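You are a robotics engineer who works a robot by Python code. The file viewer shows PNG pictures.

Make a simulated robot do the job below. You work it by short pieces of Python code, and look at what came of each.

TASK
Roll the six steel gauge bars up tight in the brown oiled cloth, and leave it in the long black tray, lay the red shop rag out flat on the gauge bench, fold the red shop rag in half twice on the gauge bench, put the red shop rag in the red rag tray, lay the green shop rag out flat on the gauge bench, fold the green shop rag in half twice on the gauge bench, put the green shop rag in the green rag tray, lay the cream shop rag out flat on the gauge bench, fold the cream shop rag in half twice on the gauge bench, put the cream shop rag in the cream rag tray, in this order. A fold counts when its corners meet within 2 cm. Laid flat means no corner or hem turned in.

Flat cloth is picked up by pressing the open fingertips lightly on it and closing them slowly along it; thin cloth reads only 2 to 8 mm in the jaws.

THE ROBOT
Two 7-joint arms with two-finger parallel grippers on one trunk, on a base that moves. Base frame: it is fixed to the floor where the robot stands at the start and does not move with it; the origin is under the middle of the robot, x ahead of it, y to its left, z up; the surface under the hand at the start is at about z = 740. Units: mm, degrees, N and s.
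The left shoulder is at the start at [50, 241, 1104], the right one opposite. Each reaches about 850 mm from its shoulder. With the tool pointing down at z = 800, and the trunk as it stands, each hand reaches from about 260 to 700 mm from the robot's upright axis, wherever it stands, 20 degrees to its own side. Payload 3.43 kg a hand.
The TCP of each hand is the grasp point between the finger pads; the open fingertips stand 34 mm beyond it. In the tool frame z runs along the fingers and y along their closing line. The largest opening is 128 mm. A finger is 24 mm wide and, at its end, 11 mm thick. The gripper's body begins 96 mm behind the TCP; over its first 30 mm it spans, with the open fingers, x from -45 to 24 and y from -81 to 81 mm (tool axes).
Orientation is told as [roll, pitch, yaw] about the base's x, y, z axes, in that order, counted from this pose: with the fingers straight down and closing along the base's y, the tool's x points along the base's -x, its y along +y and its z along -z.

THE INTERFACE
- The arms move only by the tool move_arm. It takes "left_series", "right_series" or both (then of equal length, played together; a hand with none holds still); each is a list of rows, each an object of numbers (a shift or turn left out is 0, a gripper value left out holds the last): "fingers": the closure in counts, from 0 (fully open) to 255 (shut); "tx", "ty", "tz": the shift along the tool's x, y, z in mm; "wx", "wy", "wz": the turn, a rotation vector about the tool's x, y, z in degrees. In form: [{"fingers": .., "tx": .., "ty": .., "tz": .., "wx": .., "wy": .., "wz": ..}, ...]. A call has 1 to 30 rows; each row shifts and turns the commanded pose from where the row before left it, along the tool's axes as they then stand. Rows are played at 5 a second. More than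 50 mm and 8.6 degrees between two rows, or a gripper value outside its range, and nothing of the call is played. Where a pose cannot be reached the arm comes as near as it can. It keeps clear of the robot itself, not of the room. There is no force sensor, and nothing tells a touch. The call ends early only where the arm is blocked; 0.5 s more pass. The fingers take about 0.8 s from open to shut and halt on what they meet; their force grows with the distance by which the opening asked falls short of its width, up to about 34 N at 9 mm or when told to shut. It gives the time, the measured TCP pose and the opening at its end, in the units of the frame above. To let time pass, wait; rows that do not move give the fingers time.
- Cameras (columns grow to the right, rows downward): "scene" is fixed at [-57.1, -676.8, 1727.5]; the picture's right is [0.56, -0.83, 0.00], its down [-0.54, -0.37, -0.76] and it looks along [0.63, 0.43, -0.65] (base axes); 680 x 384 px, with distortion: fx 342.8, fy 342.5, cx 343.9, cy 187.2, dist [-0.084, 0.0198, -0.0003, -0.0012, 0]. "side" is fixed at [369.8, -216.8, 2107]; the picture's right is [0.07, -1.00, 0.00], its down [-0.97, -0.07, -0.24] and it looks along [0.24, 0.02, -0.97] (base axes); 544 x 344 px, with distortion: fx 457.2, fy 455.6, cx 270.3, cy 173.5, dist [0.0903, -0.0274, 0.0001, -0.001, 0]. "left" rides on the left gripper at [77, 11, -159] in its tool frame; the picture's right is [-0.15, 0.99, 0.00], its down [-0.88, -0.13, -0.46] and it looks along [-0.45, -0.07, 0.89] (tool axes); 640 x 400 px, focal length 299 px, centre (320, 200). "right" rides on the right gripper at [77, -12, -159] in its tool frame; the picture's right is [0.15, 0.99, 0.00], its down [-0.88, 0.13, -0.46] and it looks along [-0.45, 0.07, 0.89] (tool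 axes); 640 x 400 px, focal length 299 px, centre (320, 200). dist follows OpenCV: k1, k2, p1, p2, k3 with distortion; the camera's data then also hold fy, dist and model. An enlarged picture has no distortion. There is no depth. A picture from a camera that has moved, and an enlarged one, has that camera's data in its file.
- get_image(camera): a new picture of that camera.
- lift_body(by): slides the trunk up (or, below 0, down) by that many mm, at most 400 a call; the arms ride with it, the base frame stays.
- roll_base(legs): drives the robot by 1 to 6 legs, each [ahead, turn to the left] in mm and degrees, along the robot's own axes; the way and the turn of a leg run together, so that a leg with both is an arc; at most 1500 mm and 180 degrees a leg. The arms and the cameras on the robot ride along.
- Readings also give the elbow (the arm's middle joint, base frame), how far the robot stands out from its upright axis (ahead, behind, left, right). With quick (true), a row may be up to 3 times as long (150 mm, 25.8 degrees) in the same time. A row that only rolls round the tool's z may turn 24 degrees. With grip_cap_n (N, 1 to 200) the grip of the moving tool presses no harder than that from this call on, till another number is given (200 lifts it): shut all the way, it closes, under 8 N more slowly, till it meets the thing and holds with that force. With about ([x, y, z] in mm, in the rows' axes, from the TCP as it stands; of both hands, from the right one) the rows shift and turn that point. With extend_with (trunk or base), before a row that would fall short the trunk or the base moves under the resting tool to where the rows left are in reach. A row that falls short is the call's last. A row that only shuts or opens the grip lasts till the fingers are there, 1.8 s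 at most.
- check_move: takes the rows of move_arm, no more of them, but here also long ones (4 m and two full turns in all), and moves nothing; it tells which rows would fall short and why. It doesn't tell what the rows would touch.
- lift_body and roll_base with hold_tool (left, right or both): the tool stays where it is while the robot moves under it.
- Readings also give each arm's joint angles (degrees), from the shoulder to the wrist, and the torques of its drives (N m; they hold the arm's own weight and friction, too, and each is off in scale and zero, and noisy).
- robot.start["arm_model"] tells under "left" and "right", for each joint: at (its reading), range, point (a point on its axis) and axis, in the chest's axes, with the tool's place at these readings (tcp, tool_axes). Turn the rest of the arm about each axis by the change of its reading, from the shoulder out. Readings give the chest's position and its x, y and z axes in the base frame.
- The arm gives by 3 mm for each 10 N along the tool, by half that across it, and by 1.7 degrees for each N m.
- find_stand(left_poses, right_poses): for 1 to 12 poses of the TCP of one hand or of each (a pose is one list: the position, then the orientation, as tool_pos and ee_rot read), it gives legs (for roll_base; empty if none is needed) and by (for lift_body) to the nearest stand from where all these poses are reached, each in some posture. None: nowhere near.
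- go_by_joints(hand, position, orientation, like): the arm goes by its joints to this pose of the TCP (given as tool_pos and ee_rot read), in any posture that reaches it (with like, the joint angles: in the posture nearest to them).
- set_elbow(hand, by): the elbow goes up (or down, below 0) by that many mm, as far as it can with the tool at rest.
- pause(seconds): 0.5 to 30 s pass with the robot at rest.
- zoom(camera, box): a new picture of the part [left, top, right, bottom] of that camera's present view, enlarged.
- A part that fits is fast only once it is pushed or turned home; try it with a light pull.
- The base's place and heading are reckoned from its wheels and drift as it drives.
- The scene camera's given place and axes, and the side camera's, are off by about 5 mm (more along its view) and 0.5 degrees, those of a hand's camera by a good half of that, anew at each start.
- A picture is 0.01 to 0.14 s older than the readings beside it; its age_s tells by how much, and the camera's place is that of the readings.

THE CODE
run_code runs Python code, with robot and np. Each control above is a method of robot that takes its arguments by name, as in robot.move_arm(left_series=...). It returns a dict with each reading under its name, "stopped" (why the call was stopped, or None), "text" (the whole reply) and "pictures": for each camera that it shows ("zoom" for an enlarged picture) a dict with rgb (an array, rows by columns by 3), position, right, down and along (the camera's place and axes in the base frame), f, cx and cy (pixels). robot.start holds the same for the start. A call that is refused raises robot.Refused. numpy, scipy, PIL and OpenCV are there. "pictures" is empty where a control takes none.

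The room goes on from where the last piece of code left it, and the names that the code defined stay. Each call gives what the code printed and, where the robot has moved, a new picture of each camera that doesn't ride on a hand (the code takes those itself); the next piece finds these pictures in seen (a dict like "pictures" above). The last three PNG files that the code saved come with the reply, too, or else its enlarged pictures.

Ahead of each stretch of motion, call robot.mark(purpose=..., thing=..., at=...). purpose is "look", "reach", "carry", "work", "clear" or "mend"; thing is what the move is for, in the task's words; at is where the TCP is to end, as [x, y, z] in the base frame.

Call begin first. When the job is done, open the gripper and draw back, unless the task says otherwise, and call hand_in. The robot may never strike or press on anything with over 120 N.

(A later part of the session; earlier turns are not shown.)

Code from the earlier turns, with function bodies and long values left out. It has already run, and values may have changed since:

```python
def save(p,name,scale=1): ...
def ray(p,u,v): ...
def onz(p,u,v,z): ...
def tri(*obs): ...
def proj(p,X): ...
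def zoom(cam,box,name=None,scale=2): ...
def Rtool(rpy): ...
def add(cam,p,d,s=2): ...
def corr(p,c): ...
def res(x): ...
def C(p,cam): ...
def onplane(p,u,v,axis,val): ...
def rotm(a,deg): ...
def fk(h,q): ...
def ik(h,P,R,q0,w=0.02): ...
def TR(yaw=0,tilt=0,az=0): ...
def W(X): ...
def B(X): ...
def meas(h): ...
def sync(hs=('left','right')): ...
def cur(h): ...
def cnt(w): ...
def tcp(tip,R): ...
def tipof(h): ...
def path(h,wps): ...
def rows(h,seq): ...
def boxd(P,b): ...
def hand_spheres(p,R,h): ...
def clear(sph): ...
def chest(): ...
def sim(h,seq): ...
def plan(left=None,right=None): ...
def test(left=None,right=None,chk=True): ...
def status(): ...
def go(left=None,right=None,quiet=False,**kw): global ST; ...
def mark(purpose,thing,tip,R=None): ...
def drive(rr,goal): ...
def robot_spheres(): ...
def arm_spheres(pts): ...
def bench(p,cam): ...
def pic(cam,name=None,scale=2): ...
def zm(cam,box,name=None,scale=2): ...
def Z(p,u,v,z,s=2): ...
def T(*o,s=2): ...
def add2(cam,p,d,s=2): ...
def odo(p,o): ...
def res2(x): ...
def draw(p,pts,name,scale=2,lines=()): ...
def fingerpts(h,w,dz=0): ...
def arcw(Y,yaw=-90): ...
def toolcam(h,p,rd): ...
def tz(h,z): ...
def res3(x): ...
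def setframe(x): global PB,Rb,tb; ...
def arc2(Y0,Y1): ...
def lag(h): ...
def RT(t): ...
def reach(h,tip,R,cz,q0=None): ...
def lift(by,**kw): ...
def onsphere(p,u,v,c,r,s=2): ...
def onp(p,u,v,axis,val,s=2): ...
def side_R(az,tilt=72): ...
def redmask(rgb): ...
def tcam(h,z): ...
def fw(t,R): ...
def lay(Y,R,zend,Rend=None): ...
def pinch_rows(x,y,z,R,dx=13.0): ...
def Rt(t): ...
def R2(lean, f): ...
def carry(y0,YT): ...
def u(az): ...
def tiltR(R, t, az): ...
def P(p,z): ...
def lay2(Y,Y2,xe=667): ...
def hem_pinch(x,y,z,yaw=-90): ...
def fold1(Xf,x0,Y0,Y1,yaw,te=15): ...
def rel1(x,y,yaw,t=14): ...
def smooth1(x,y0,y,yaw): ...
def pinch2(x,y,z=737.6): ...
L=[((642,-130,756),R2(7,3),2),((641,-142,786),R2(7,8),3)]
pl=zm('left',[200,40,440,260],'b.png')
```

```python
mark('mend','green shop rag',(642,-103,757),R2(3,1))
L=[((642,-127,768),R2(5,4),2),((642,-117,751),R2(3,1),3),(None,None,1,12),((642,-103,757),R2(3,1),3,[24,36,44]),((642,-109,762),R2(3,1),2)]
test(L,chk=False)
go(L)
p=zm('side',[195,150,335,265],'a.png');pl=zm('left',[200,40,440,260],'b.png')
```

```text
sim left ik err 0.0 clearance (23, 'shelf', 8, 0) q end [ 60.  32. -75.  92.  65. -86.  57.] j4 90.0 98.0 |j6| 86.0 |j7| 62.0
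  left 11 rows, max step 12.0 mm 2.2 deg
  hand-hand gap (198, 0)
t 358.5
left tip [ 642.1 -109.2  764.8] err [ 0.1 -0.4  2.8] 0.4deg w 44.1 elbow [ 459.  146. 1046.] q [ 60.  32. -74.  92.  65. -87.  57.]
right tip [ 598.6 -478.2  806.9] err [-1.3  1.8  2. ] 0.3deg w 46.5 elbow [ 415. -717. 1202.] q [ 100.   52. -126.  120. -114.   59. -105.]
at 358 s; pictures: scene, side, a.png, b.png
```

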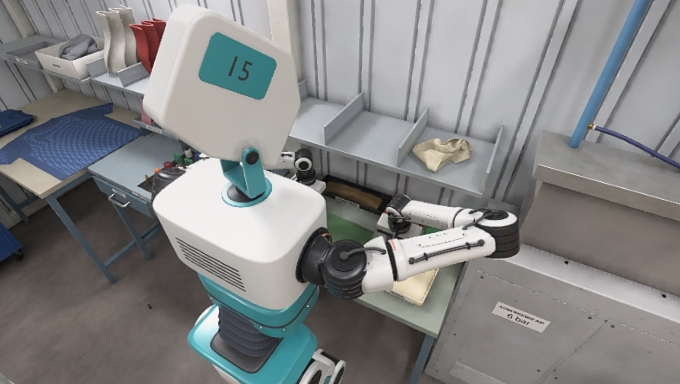

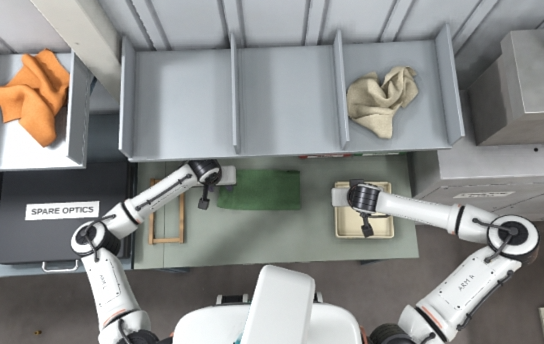

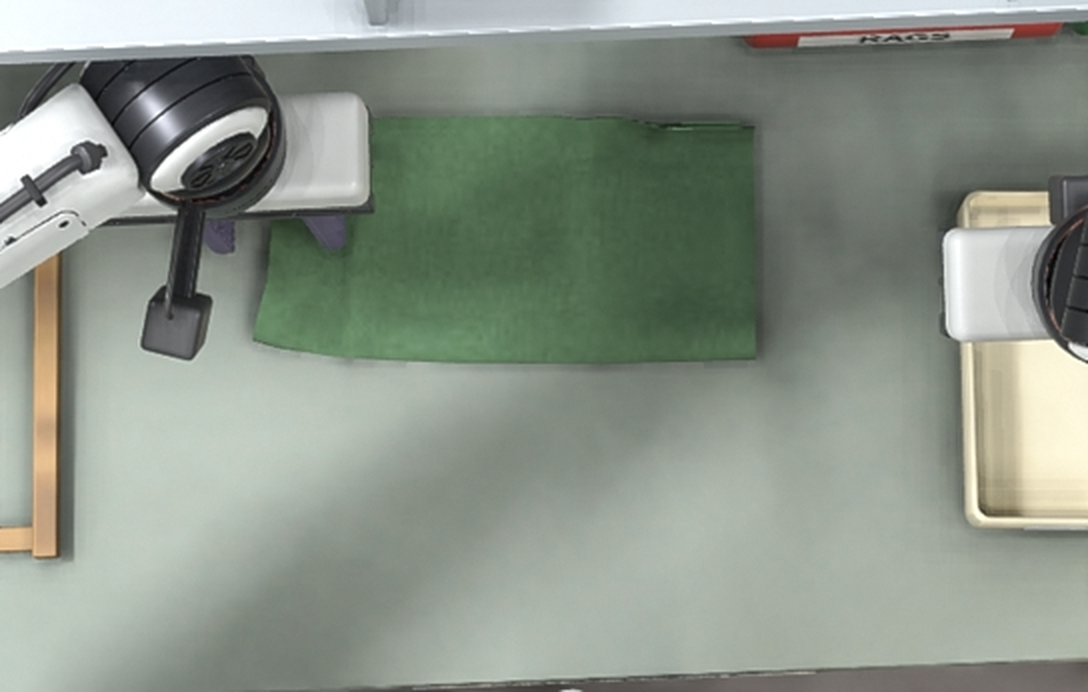

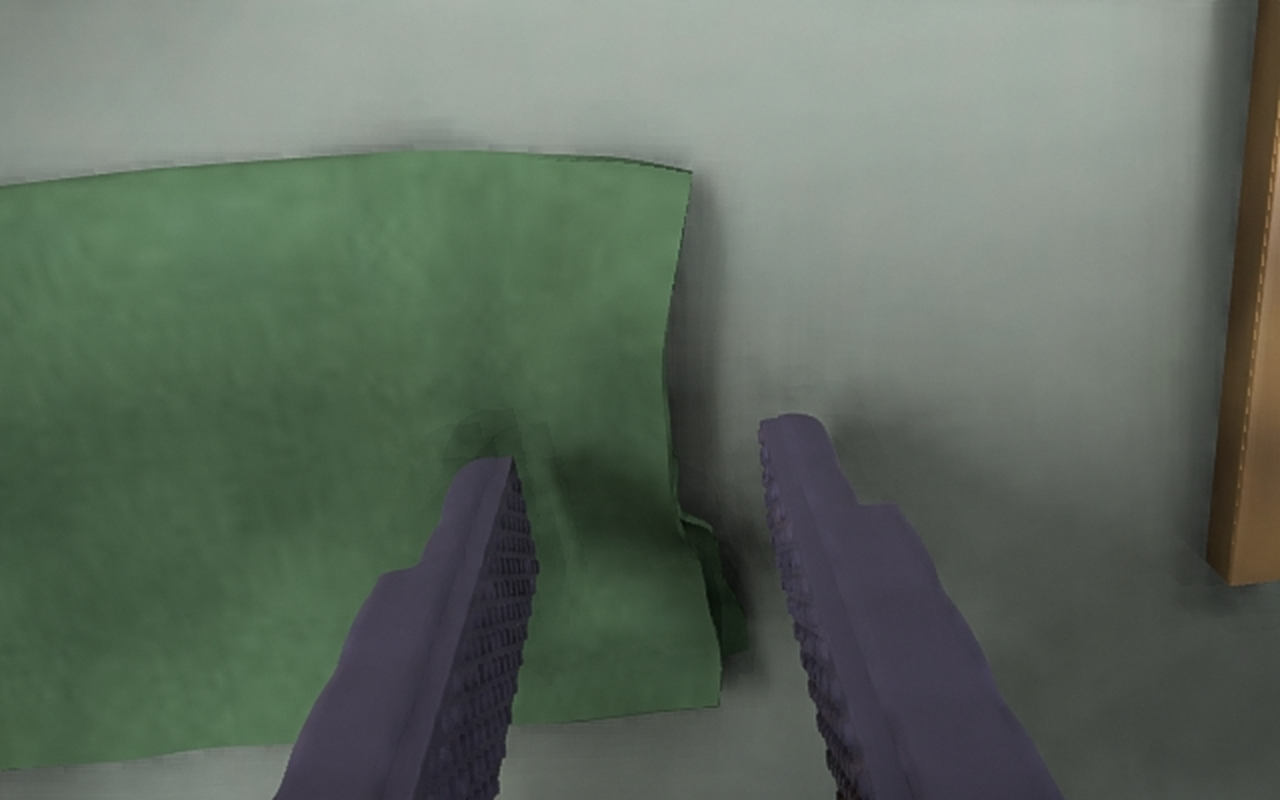

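```python
a=zm('left',[290,130,410,250],'a.png')
for z in(742,750,758): print(z,'top edge',Z(pl,665,400,z),Z(pl,675,500,z),'nearcorner',Z(pl,692,173,z),'topcorner',Z(pl,719,706,z),'low',Z(pl,748,650,z),Z(pl,712,527,z))
print(T((p,254,341),(pl,692,173)))
```

```text
742 top edge [ 632.7 -104.1  742. ] [ 654.9 -105.1  742. ] nearcorner [590.4 -93.  742. ] topcorner [ 708.6 -102.1  742. ] low [694.  -93.7 742. ] [662.2 -98.1 742. ]
750 top edge [ 630.1 -103.5  750. ] [ 651.4 -104.5  750. ] nearcorner [589.4 -92.9 750. ] topcorner [ 703.  -101.6  750. ] low [689.1 -93.5 750. ] [658.5 -97.7 750. ]
758 top edge [ 627.4 -102.9  758. ] [ 647.9 -103.8  758. ] nearcorner [588.3 -92.7 758. ] topcorner [ 697.5 -101.   758. ] low [684.1 -93.3 758. ] [654.7 -97.4 758. ]
(array([590.6, -93. , 735.7]), array([0.7, 0.7]))
at 358 s; pictures: a.png
```

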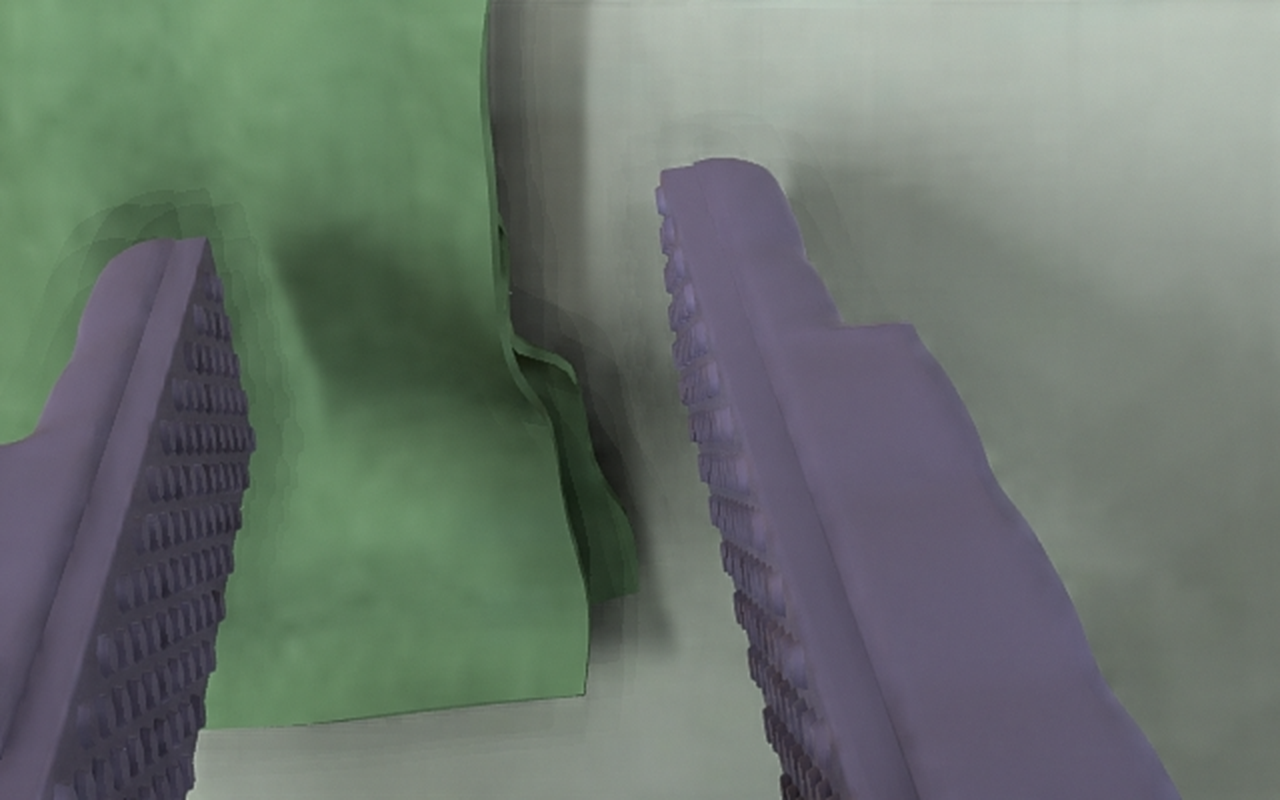

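```python
def pinch2(x,y,z=736.5):
    return [((x,y,748),R2(3,1),2,44),((x,y,z),R2(3,1),3),(None,None,1,39),((x,y-12,z),R2(4,1),5,[34,29,24,19,14]),((x,y-20,z),R2(7,1),3,[8,0,0]),(None,None,2)]
L=pinch2(641,-109.5)
test(L,chk=False)
mark('mend','green shop rag',(641,-129.5,737),R2(7,1))
go(L)
pl=zm('left',[260,90,400,230],'b.png')
```

```text
sim left ik err 0.0 clearance (37, 'shelf', 28, 0) q end [ 56.  31. -74.  89.  64. -80.  55.] j4 89.0 91.0 |j6| 85.0 |j7| 57.0
  left 16 rows, max step 7.4 mm 1.0 deg
  hand-hand gap (214, 12)
t 362.2
left tip [ 641.1 -126.9  742.5] err [0.1 2.3 6. ] 0.4deg w 3.4 elbow [ 455.  142. 1035.] q [ 57.  31. -74.  90.  65. -81.  56.]
right tip [ 598.1 -478.   807.4] err [-1.9  1.9  2.4] 0.3deg w 46.5 elbow [ 416. -719. 1208.] q [ 100.   52. -126.  120. -114.   59. -105.]
at 362 s; pictures: scene, side, b.png
```

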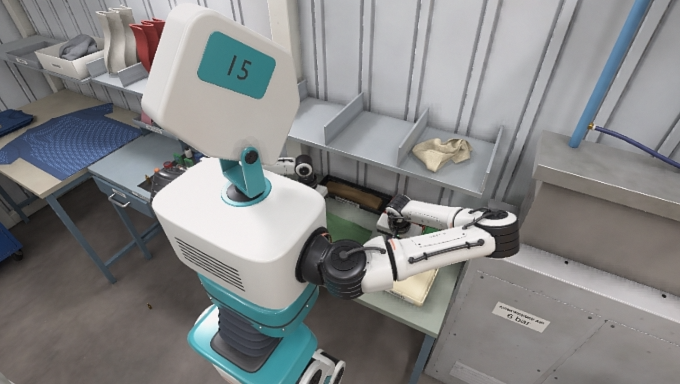

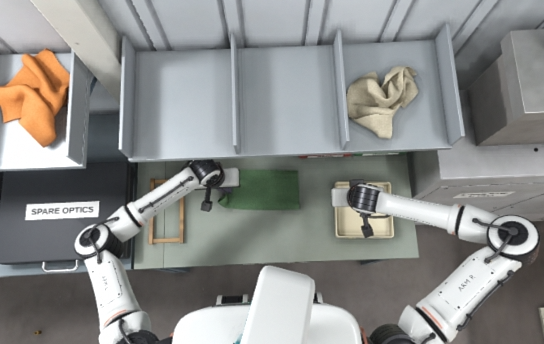

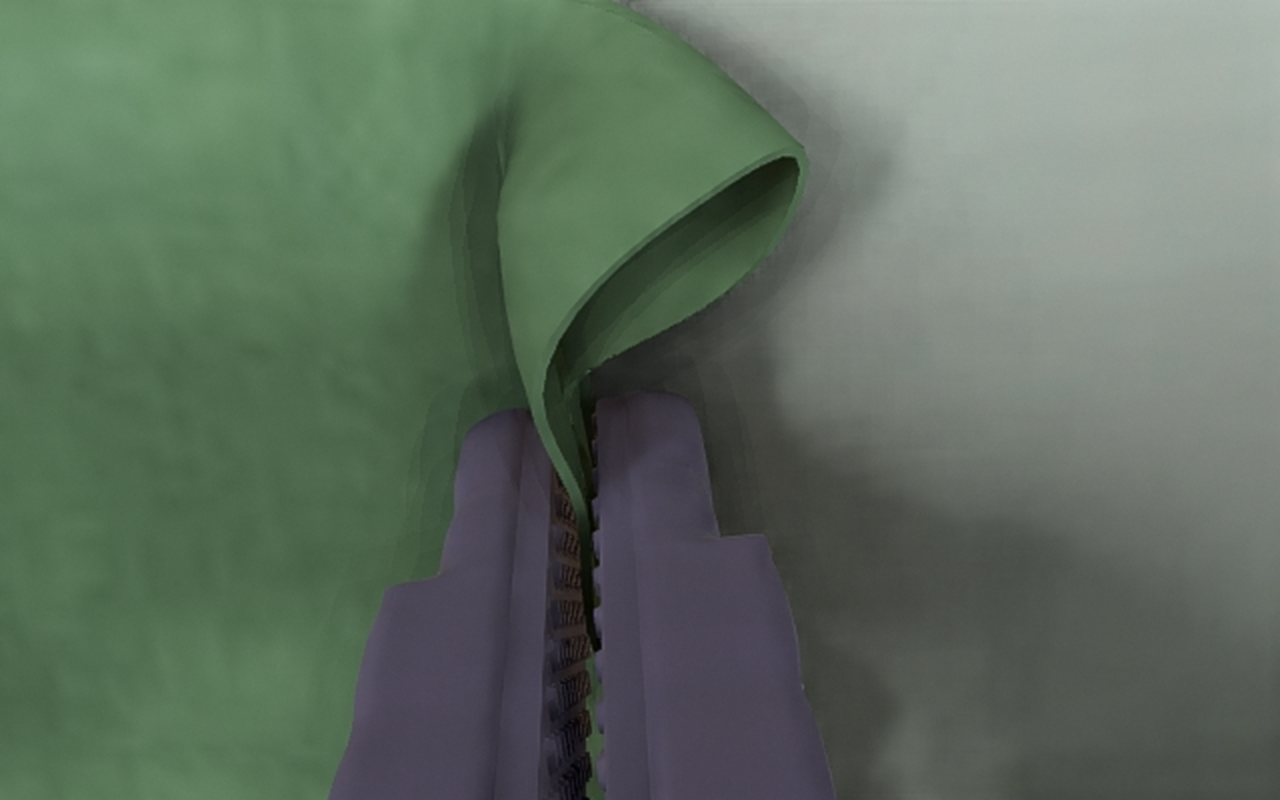

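```python
mark('work','green shop rag',(640,-143,786),R2(7,7))
L=[((641,-131,756),R2(7,3),2),((640,-143,786),R2(7,8),3)]
go(L)
p=zm('side',[195,150,335,265],'a.png');pl=zm('left',[200,40,440,260],'b.png');a=zm('left',[280,110,400,230],'c.png')
```

```text
t 363.7
left tip [ 639.7 -142.6  787.7] err [-0.2  0.3  1.7] 0.3deg w 3.1 elbow [ 457.  152. 1047.] q [ 59.  33. -74. 101.  60. -84.  64.]
right tip [ 598.6 -478.2  807. ] err [-1.3  1.8  2.1] 0.3deg w 46.5 elbow [ 416. -719. 1208.] q [ 100.   52. -126.  120. -114.   59. -105.]
at 364 s; pictures: scene, side, a.png, b.png, c.png
```

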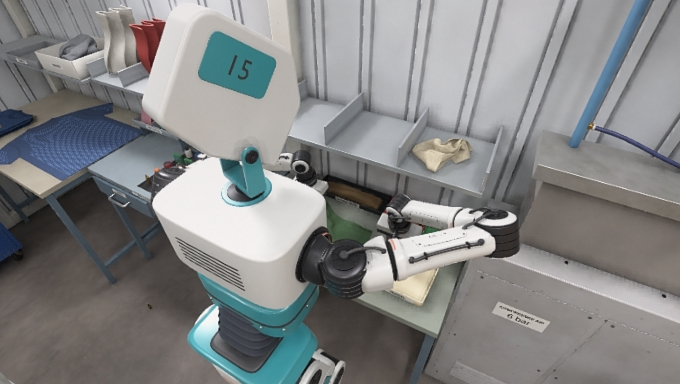

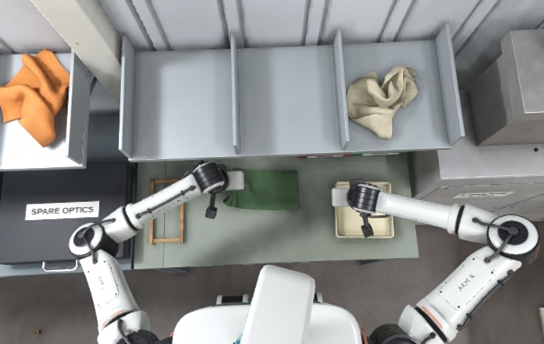

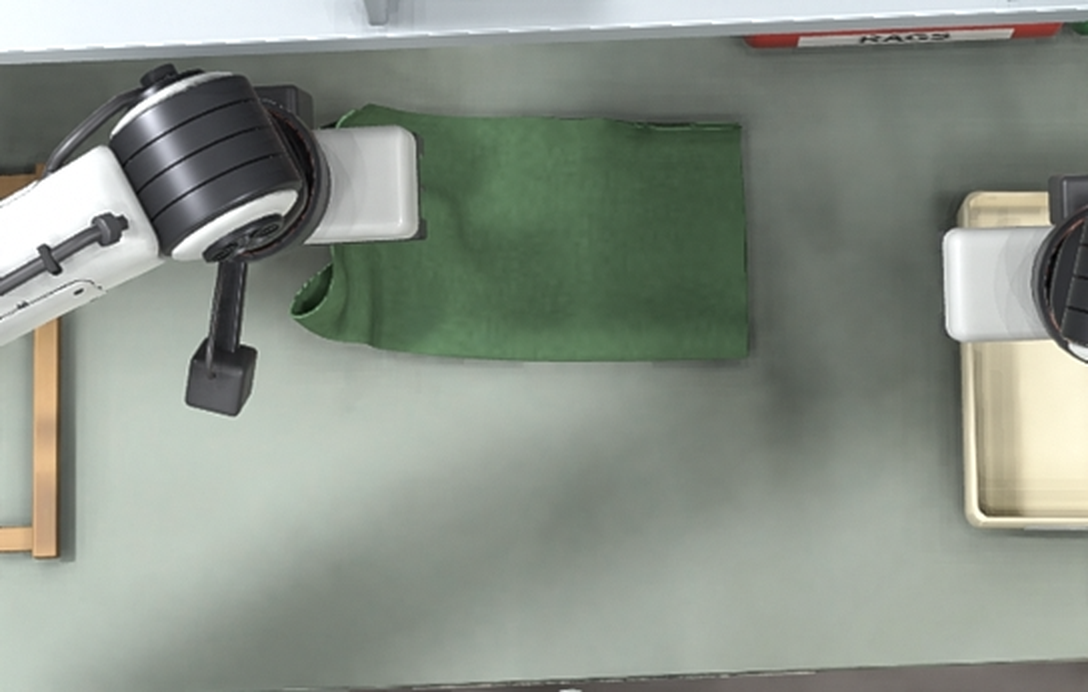

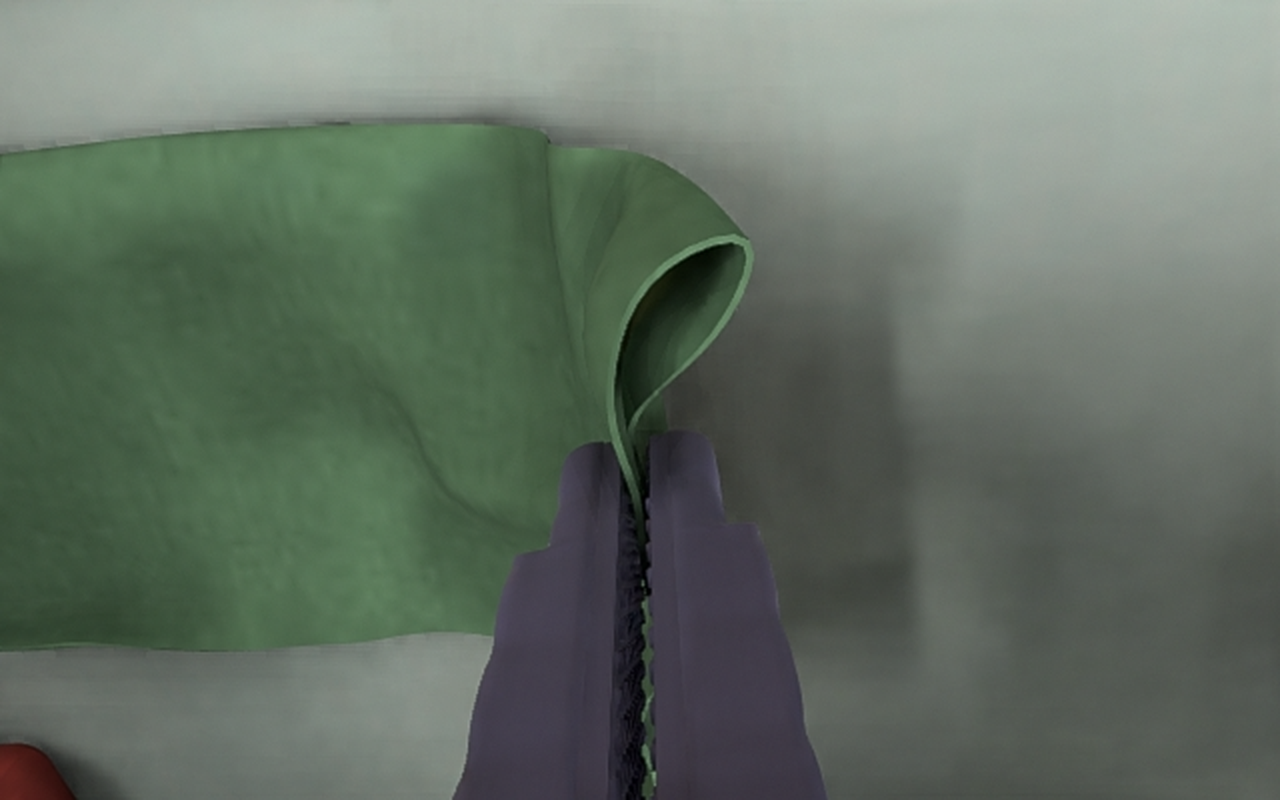

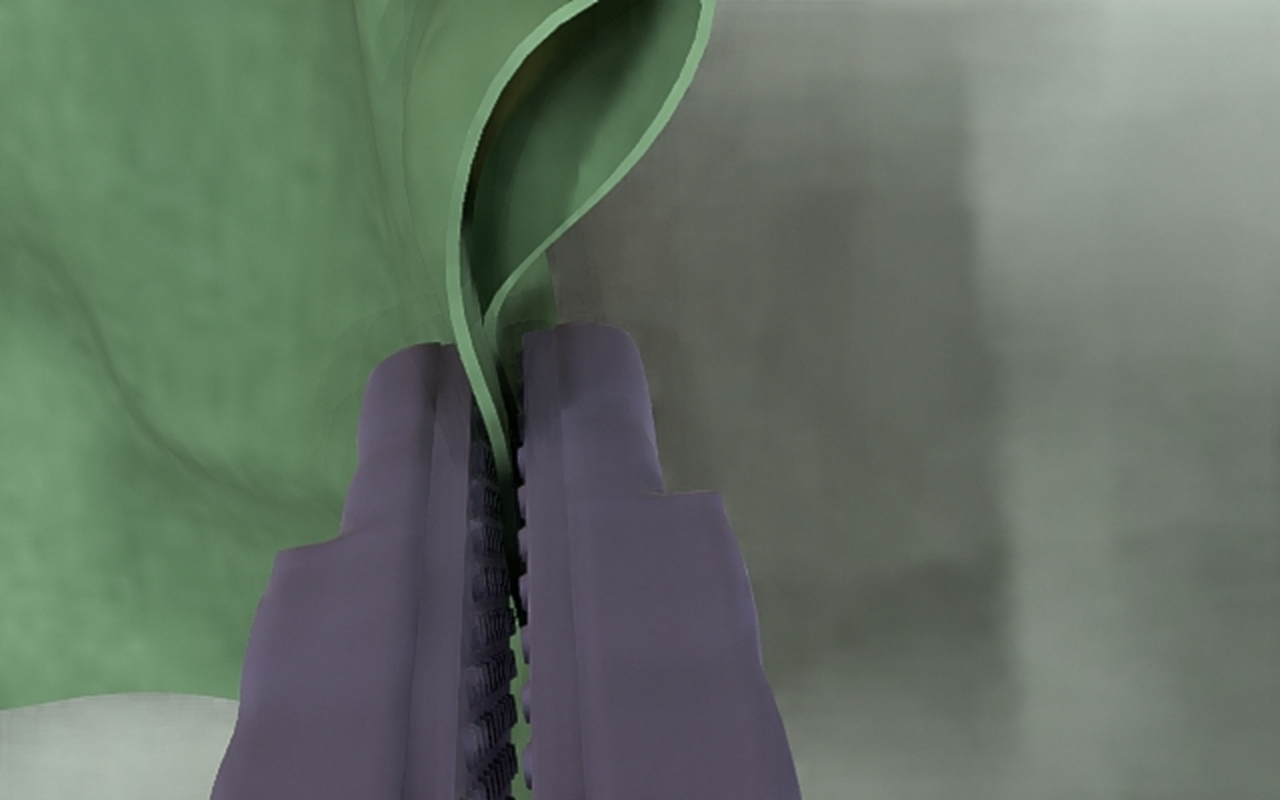

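```python
print('right edge',Z(p,741,125,744),Z(p,747,356,745))
L=[((637,-174,822),R2(7,14),3),((635,-216,834),R2(7,17),3),((633,-252,812),R2(7,14),3),((631,-284,780),R2(7,9),3),((630,-309,758),R2(6,5),3)]
test(L)
```

```text
right edge [ 692.2 -346.6  744. ] [ 571.2 -343.4  745. ]
 sim left ik err 0.0 clearance (20, 'shelf', 8, 0) q end [ 59.   3. -78.  77.  55. -85.  70.] j4 77.0 108.0 |j6| 89.0 |j7| 77.0
  left 15 rows, max step 18.4 mm 2.0 deg
  hand-hand gap (40, 14)
   every row is in reach
at 364 s; pictures: scene, side
```

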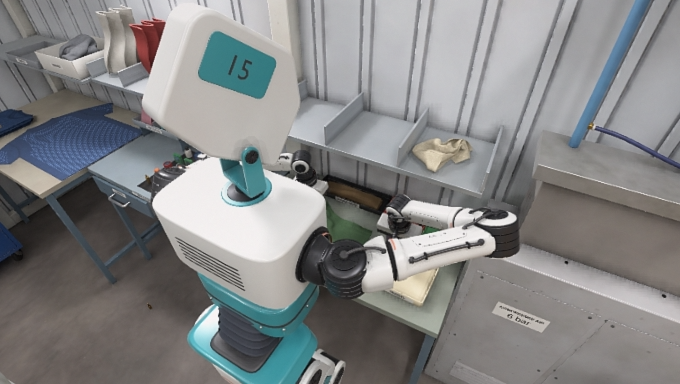

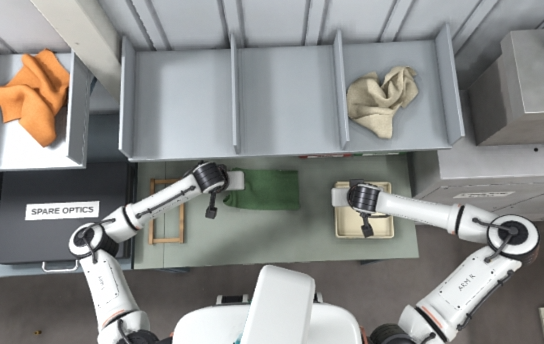

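```python
mark('work','green shop rag',(630,-309,758),R2(6,5))
go(L)
p=zm('side',[195,150,335,265],'a.png');pl=zm('left',[180,40,460,260],'b.png');pr=zm('right',[400,90,640,290],'c.png')
```

```text
t 367.5
left tip [ 630.  -309.1  758.1] err [ 0.  -0.2  0.1] 0.1deg w 3.1 elbow [ 491.   -5. 1029.] q [ 60.   3. -79.  77.  56. -84.  71.]
right tip [ 598.6 -478.1  807.1] err [-1.3  1.9  2.2] 0.3deg w 46.5 elbow [ 416. -719. 1208.] q [ 100.   52. -126.  120. -114.   59. -105.]
at 367 s; pictures: scene, side, a.png, b.png, c.png
```

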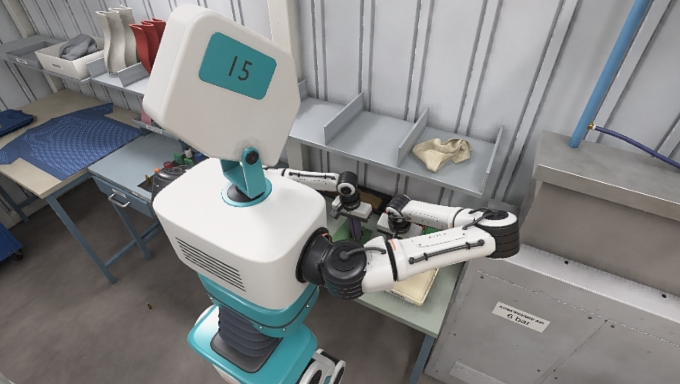

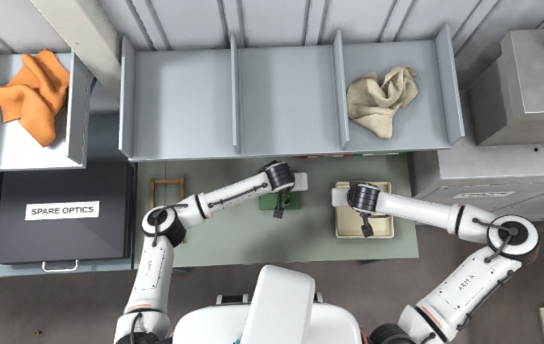

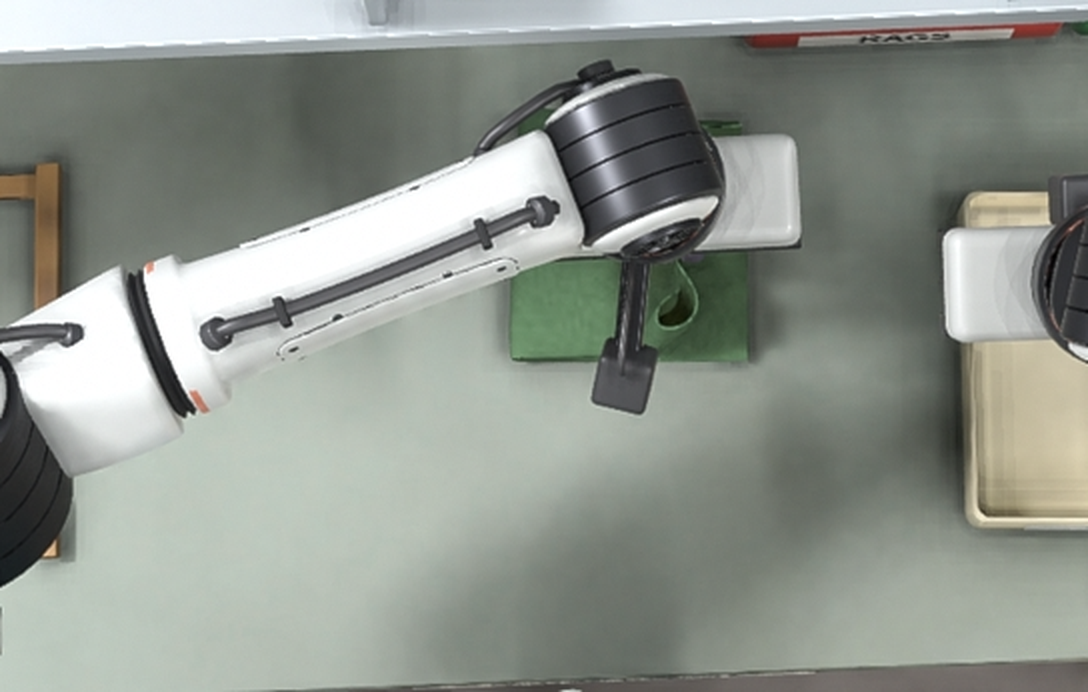

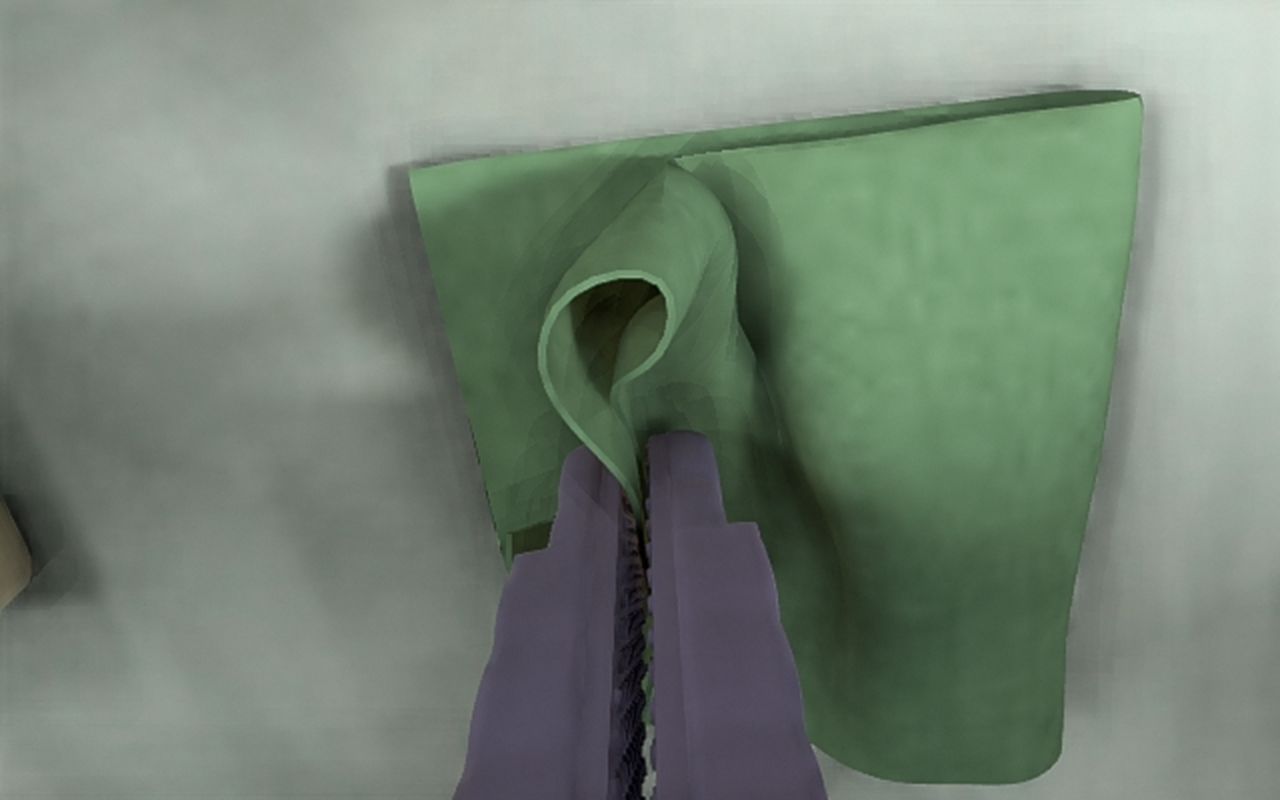

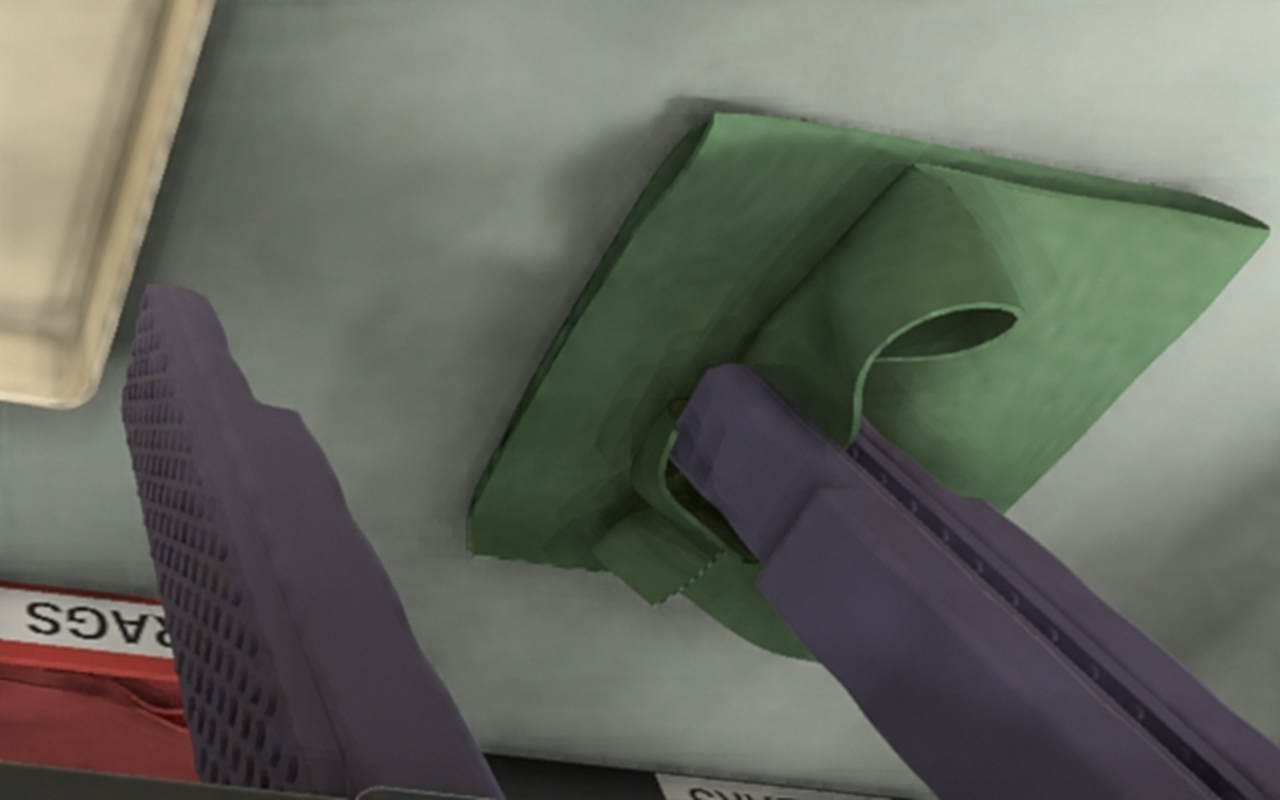

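```python
print('fold near',Z(pl,1141,97,747),Z(p,511,358,747),'fold mid',Z(pl,1105,420,750),'far',Z(pl,1062,740,755),Z(p,520,125,755))
print('right edge',Z(pl,411,170,746),Z(pr,714,114,746),'FR',Z(pr,470,552,746),Z(p,742,122,744))
print('bend near',T((pl,675,158),(pr,914,165)),'tube top',T((pl,660,278),(pr,1018,312)))
print('inner corner',T((pl,506,535),(pr,653,604)))
```

```text
fold near [ 574.  -221.2  747. ] [ 574.3 -224.   747. ] fold mid [ 628.6 -224.   750. ] far [ 701.  -229.5  755. ] [ 693.7 -232.5  755. ]
right edge [ 568.6 -342.5  746. ] [ 569.9 -341.   746. ] FR [ 697.9 -339.4  746. ] [ 693.8 -347.2  744. ]
bend near (array([ 573.3, -296.3,  746.9]), array([0.5, 0.5])) tube top (array([ 580.3, -296.6,  789.7]), array([0.1, 0.1]))
inner corner (array([ 633.3, -333.2,  798.5]), array([17.6, 17.6]))
at 367 s; pictures: none, as the robot has not moved
```

```python
L=[((630,-313,755),R2(7,5),2),(None,None,1,12),((630,-336,760),R2(10,5),4,[22,33,44,44]),(None,None,1)]
test(L,chk=False)
mark('work','green shop rag',(630,-336,760),R2(10,5))
go(L)
p=zm('side',[195,150,335,265],'a.png');pl=zm('left',[180,40,460,260],'b.png');pr=zm('right',[400,90,640,290],'c.png')
```

```text
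sim left ik err 0.0 clearance (43, 'shelf', 8, 6) q end [ 59.   1. -78.  75.  56. -81.  70.] j4 75.0 76.0 |j6| 83.0 |j7| 70.0
  left 8 rows, max step 7.6 mm 0.8 deg
  hand-hand gap (25, 6)
t 374.0
left tip [ 629.2 -334.9  760.9] err [-0.7  0.9  1. ] 0.4deg w 44.1 elbow [ 491.  -15. 1025.] q [ 59.   1. -77.  75.  56. -82.  70.]
right tip [ 598.6 -478.   807. ] err [-1.4  2.   2.1] 0.3deg w 46.5 elbow [ 416. -719. 1208.] q [ 100.   52. -126.  120. -114.   59. -105.]
at 374 s; pictures: scene, side, a.png, b.png, c.png
```

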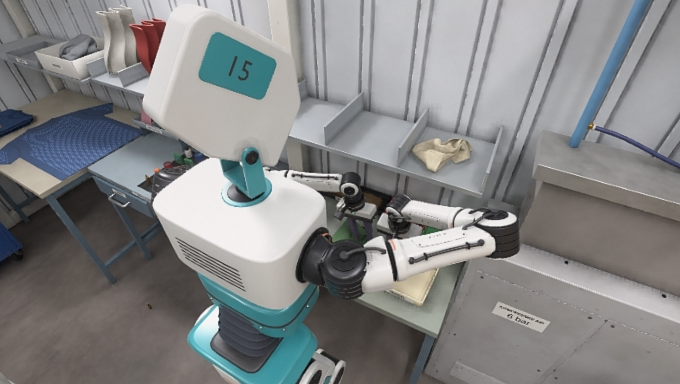

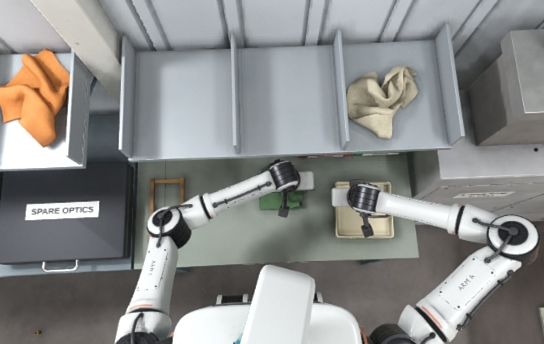

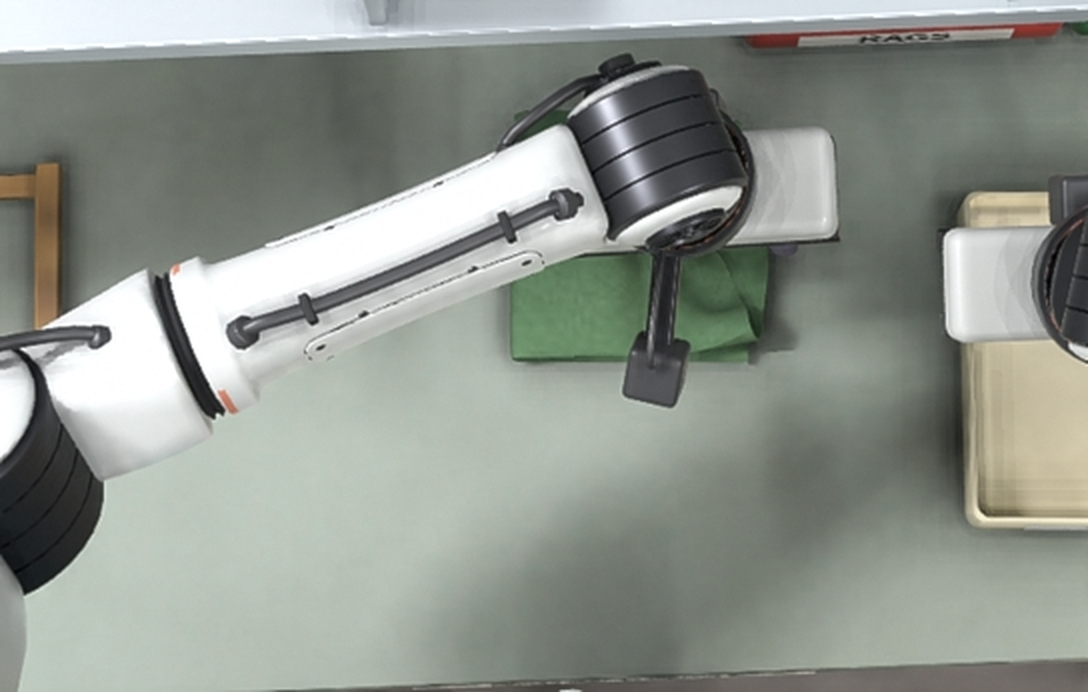

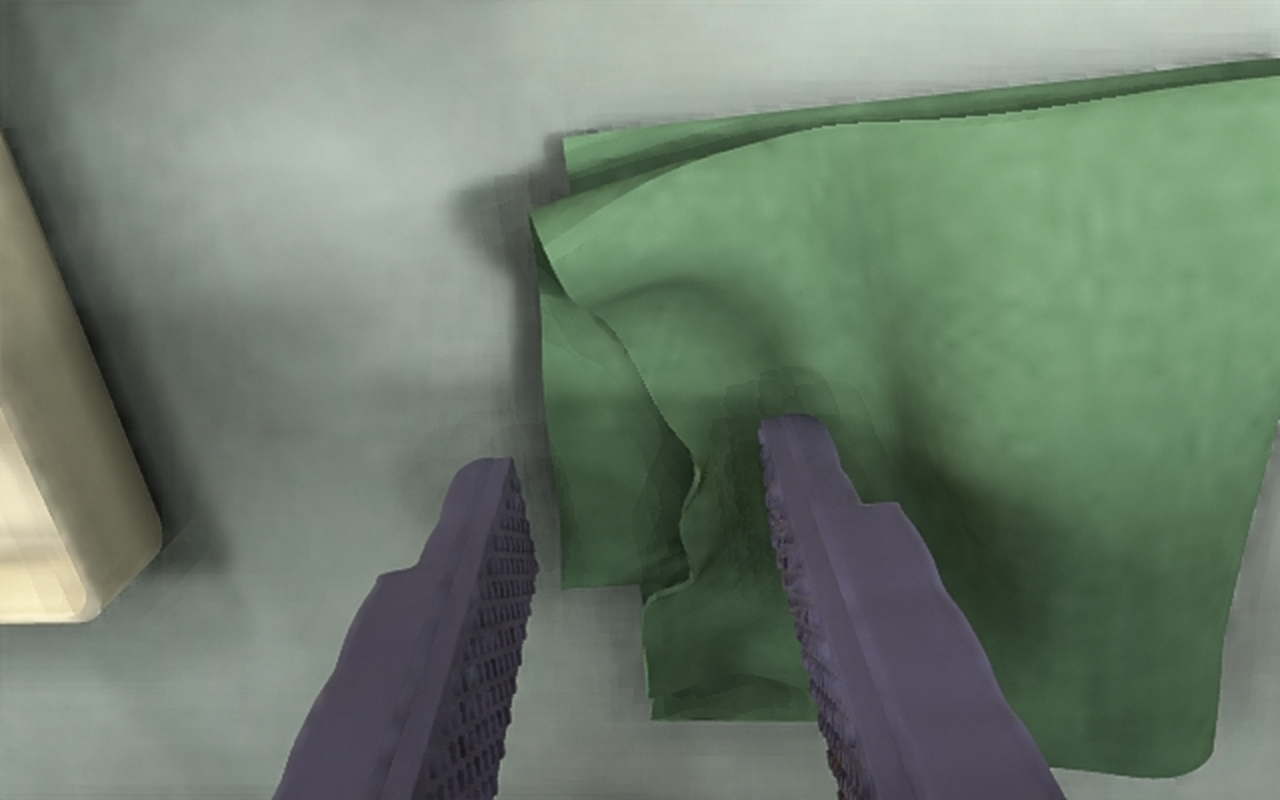

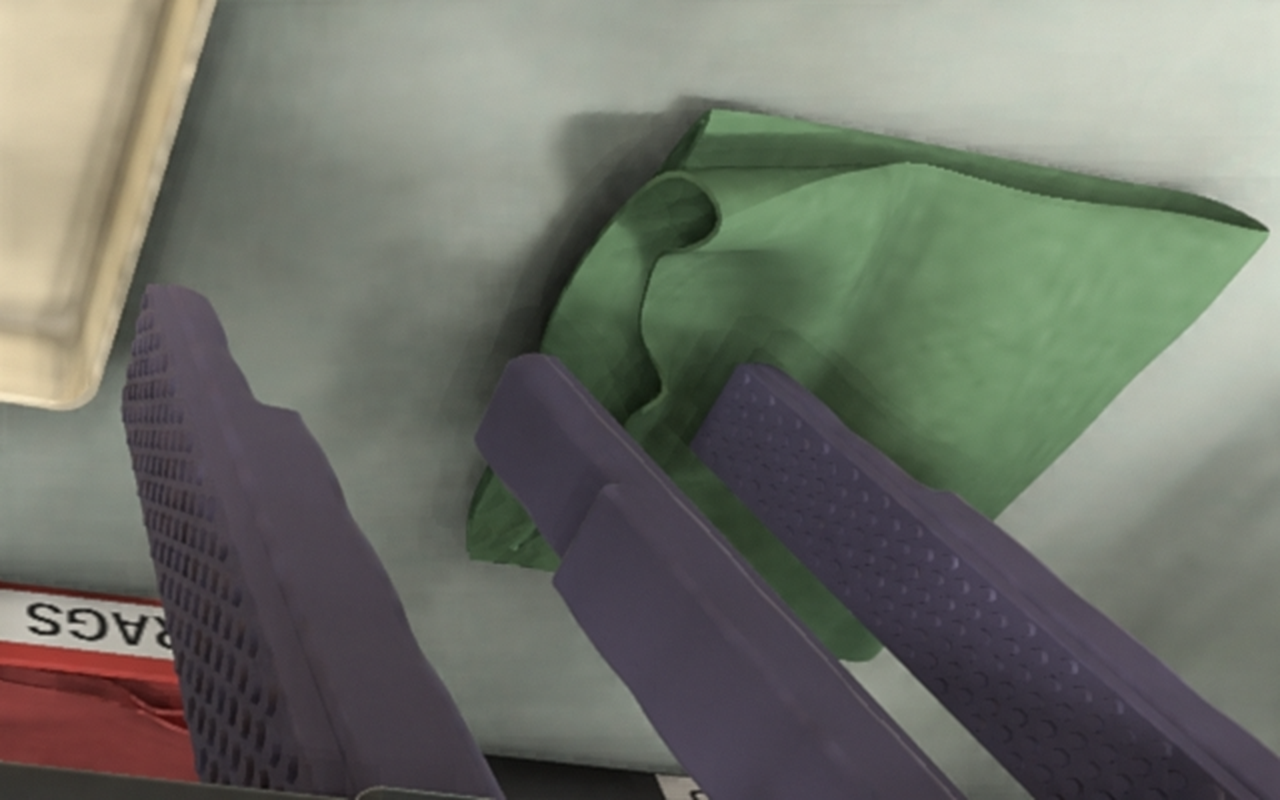

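```python
pl0,pr0=pl,pr
L=[((630,-334,778),R2(8,7),2),((600,-300,815),R2(3,14),3,60)]
test(L,chk=False)
mark('clear','green shop rag',(600,-300,815),R2(3,14))
go(L)
p=zm('side',[255,160,315,215],'a.png');pl=zm('left',[220,100,420,260],'b.png');pr=zm('right',[420,150,560,260],'c.png')
```

```text
sim left ik err 0.0 clearance (31, 'shelf', 8, 1) q end [ 63.   6. -81.  96.  50. -94.  84.] j4 76.0 96.0 |j6| 94.0 |j7| 84.0
  left 5 rows, max step 25.4 mm 2.9 deg
  hand-hand gap (9, 2)
t 375.5
left tip [ 601.1 -299.6  816.9] err [0.9 0.4 1.9] 0.3deg w 60.3 elbow [ 501.   13. 1045.] q [ 63.   6. -81.  96.  50. -94.  85.]
right tip [ 598.6 -478.2  806.8] err [-1.3  1.8  1.9] 0.3deg w 46.5 elbow [ 416. -719. 1208.] q [ 100.   52. -126.  120. -114.   59. -105.]
at 375 s; pictures: scene, side, a.png, b.png, c.png
```

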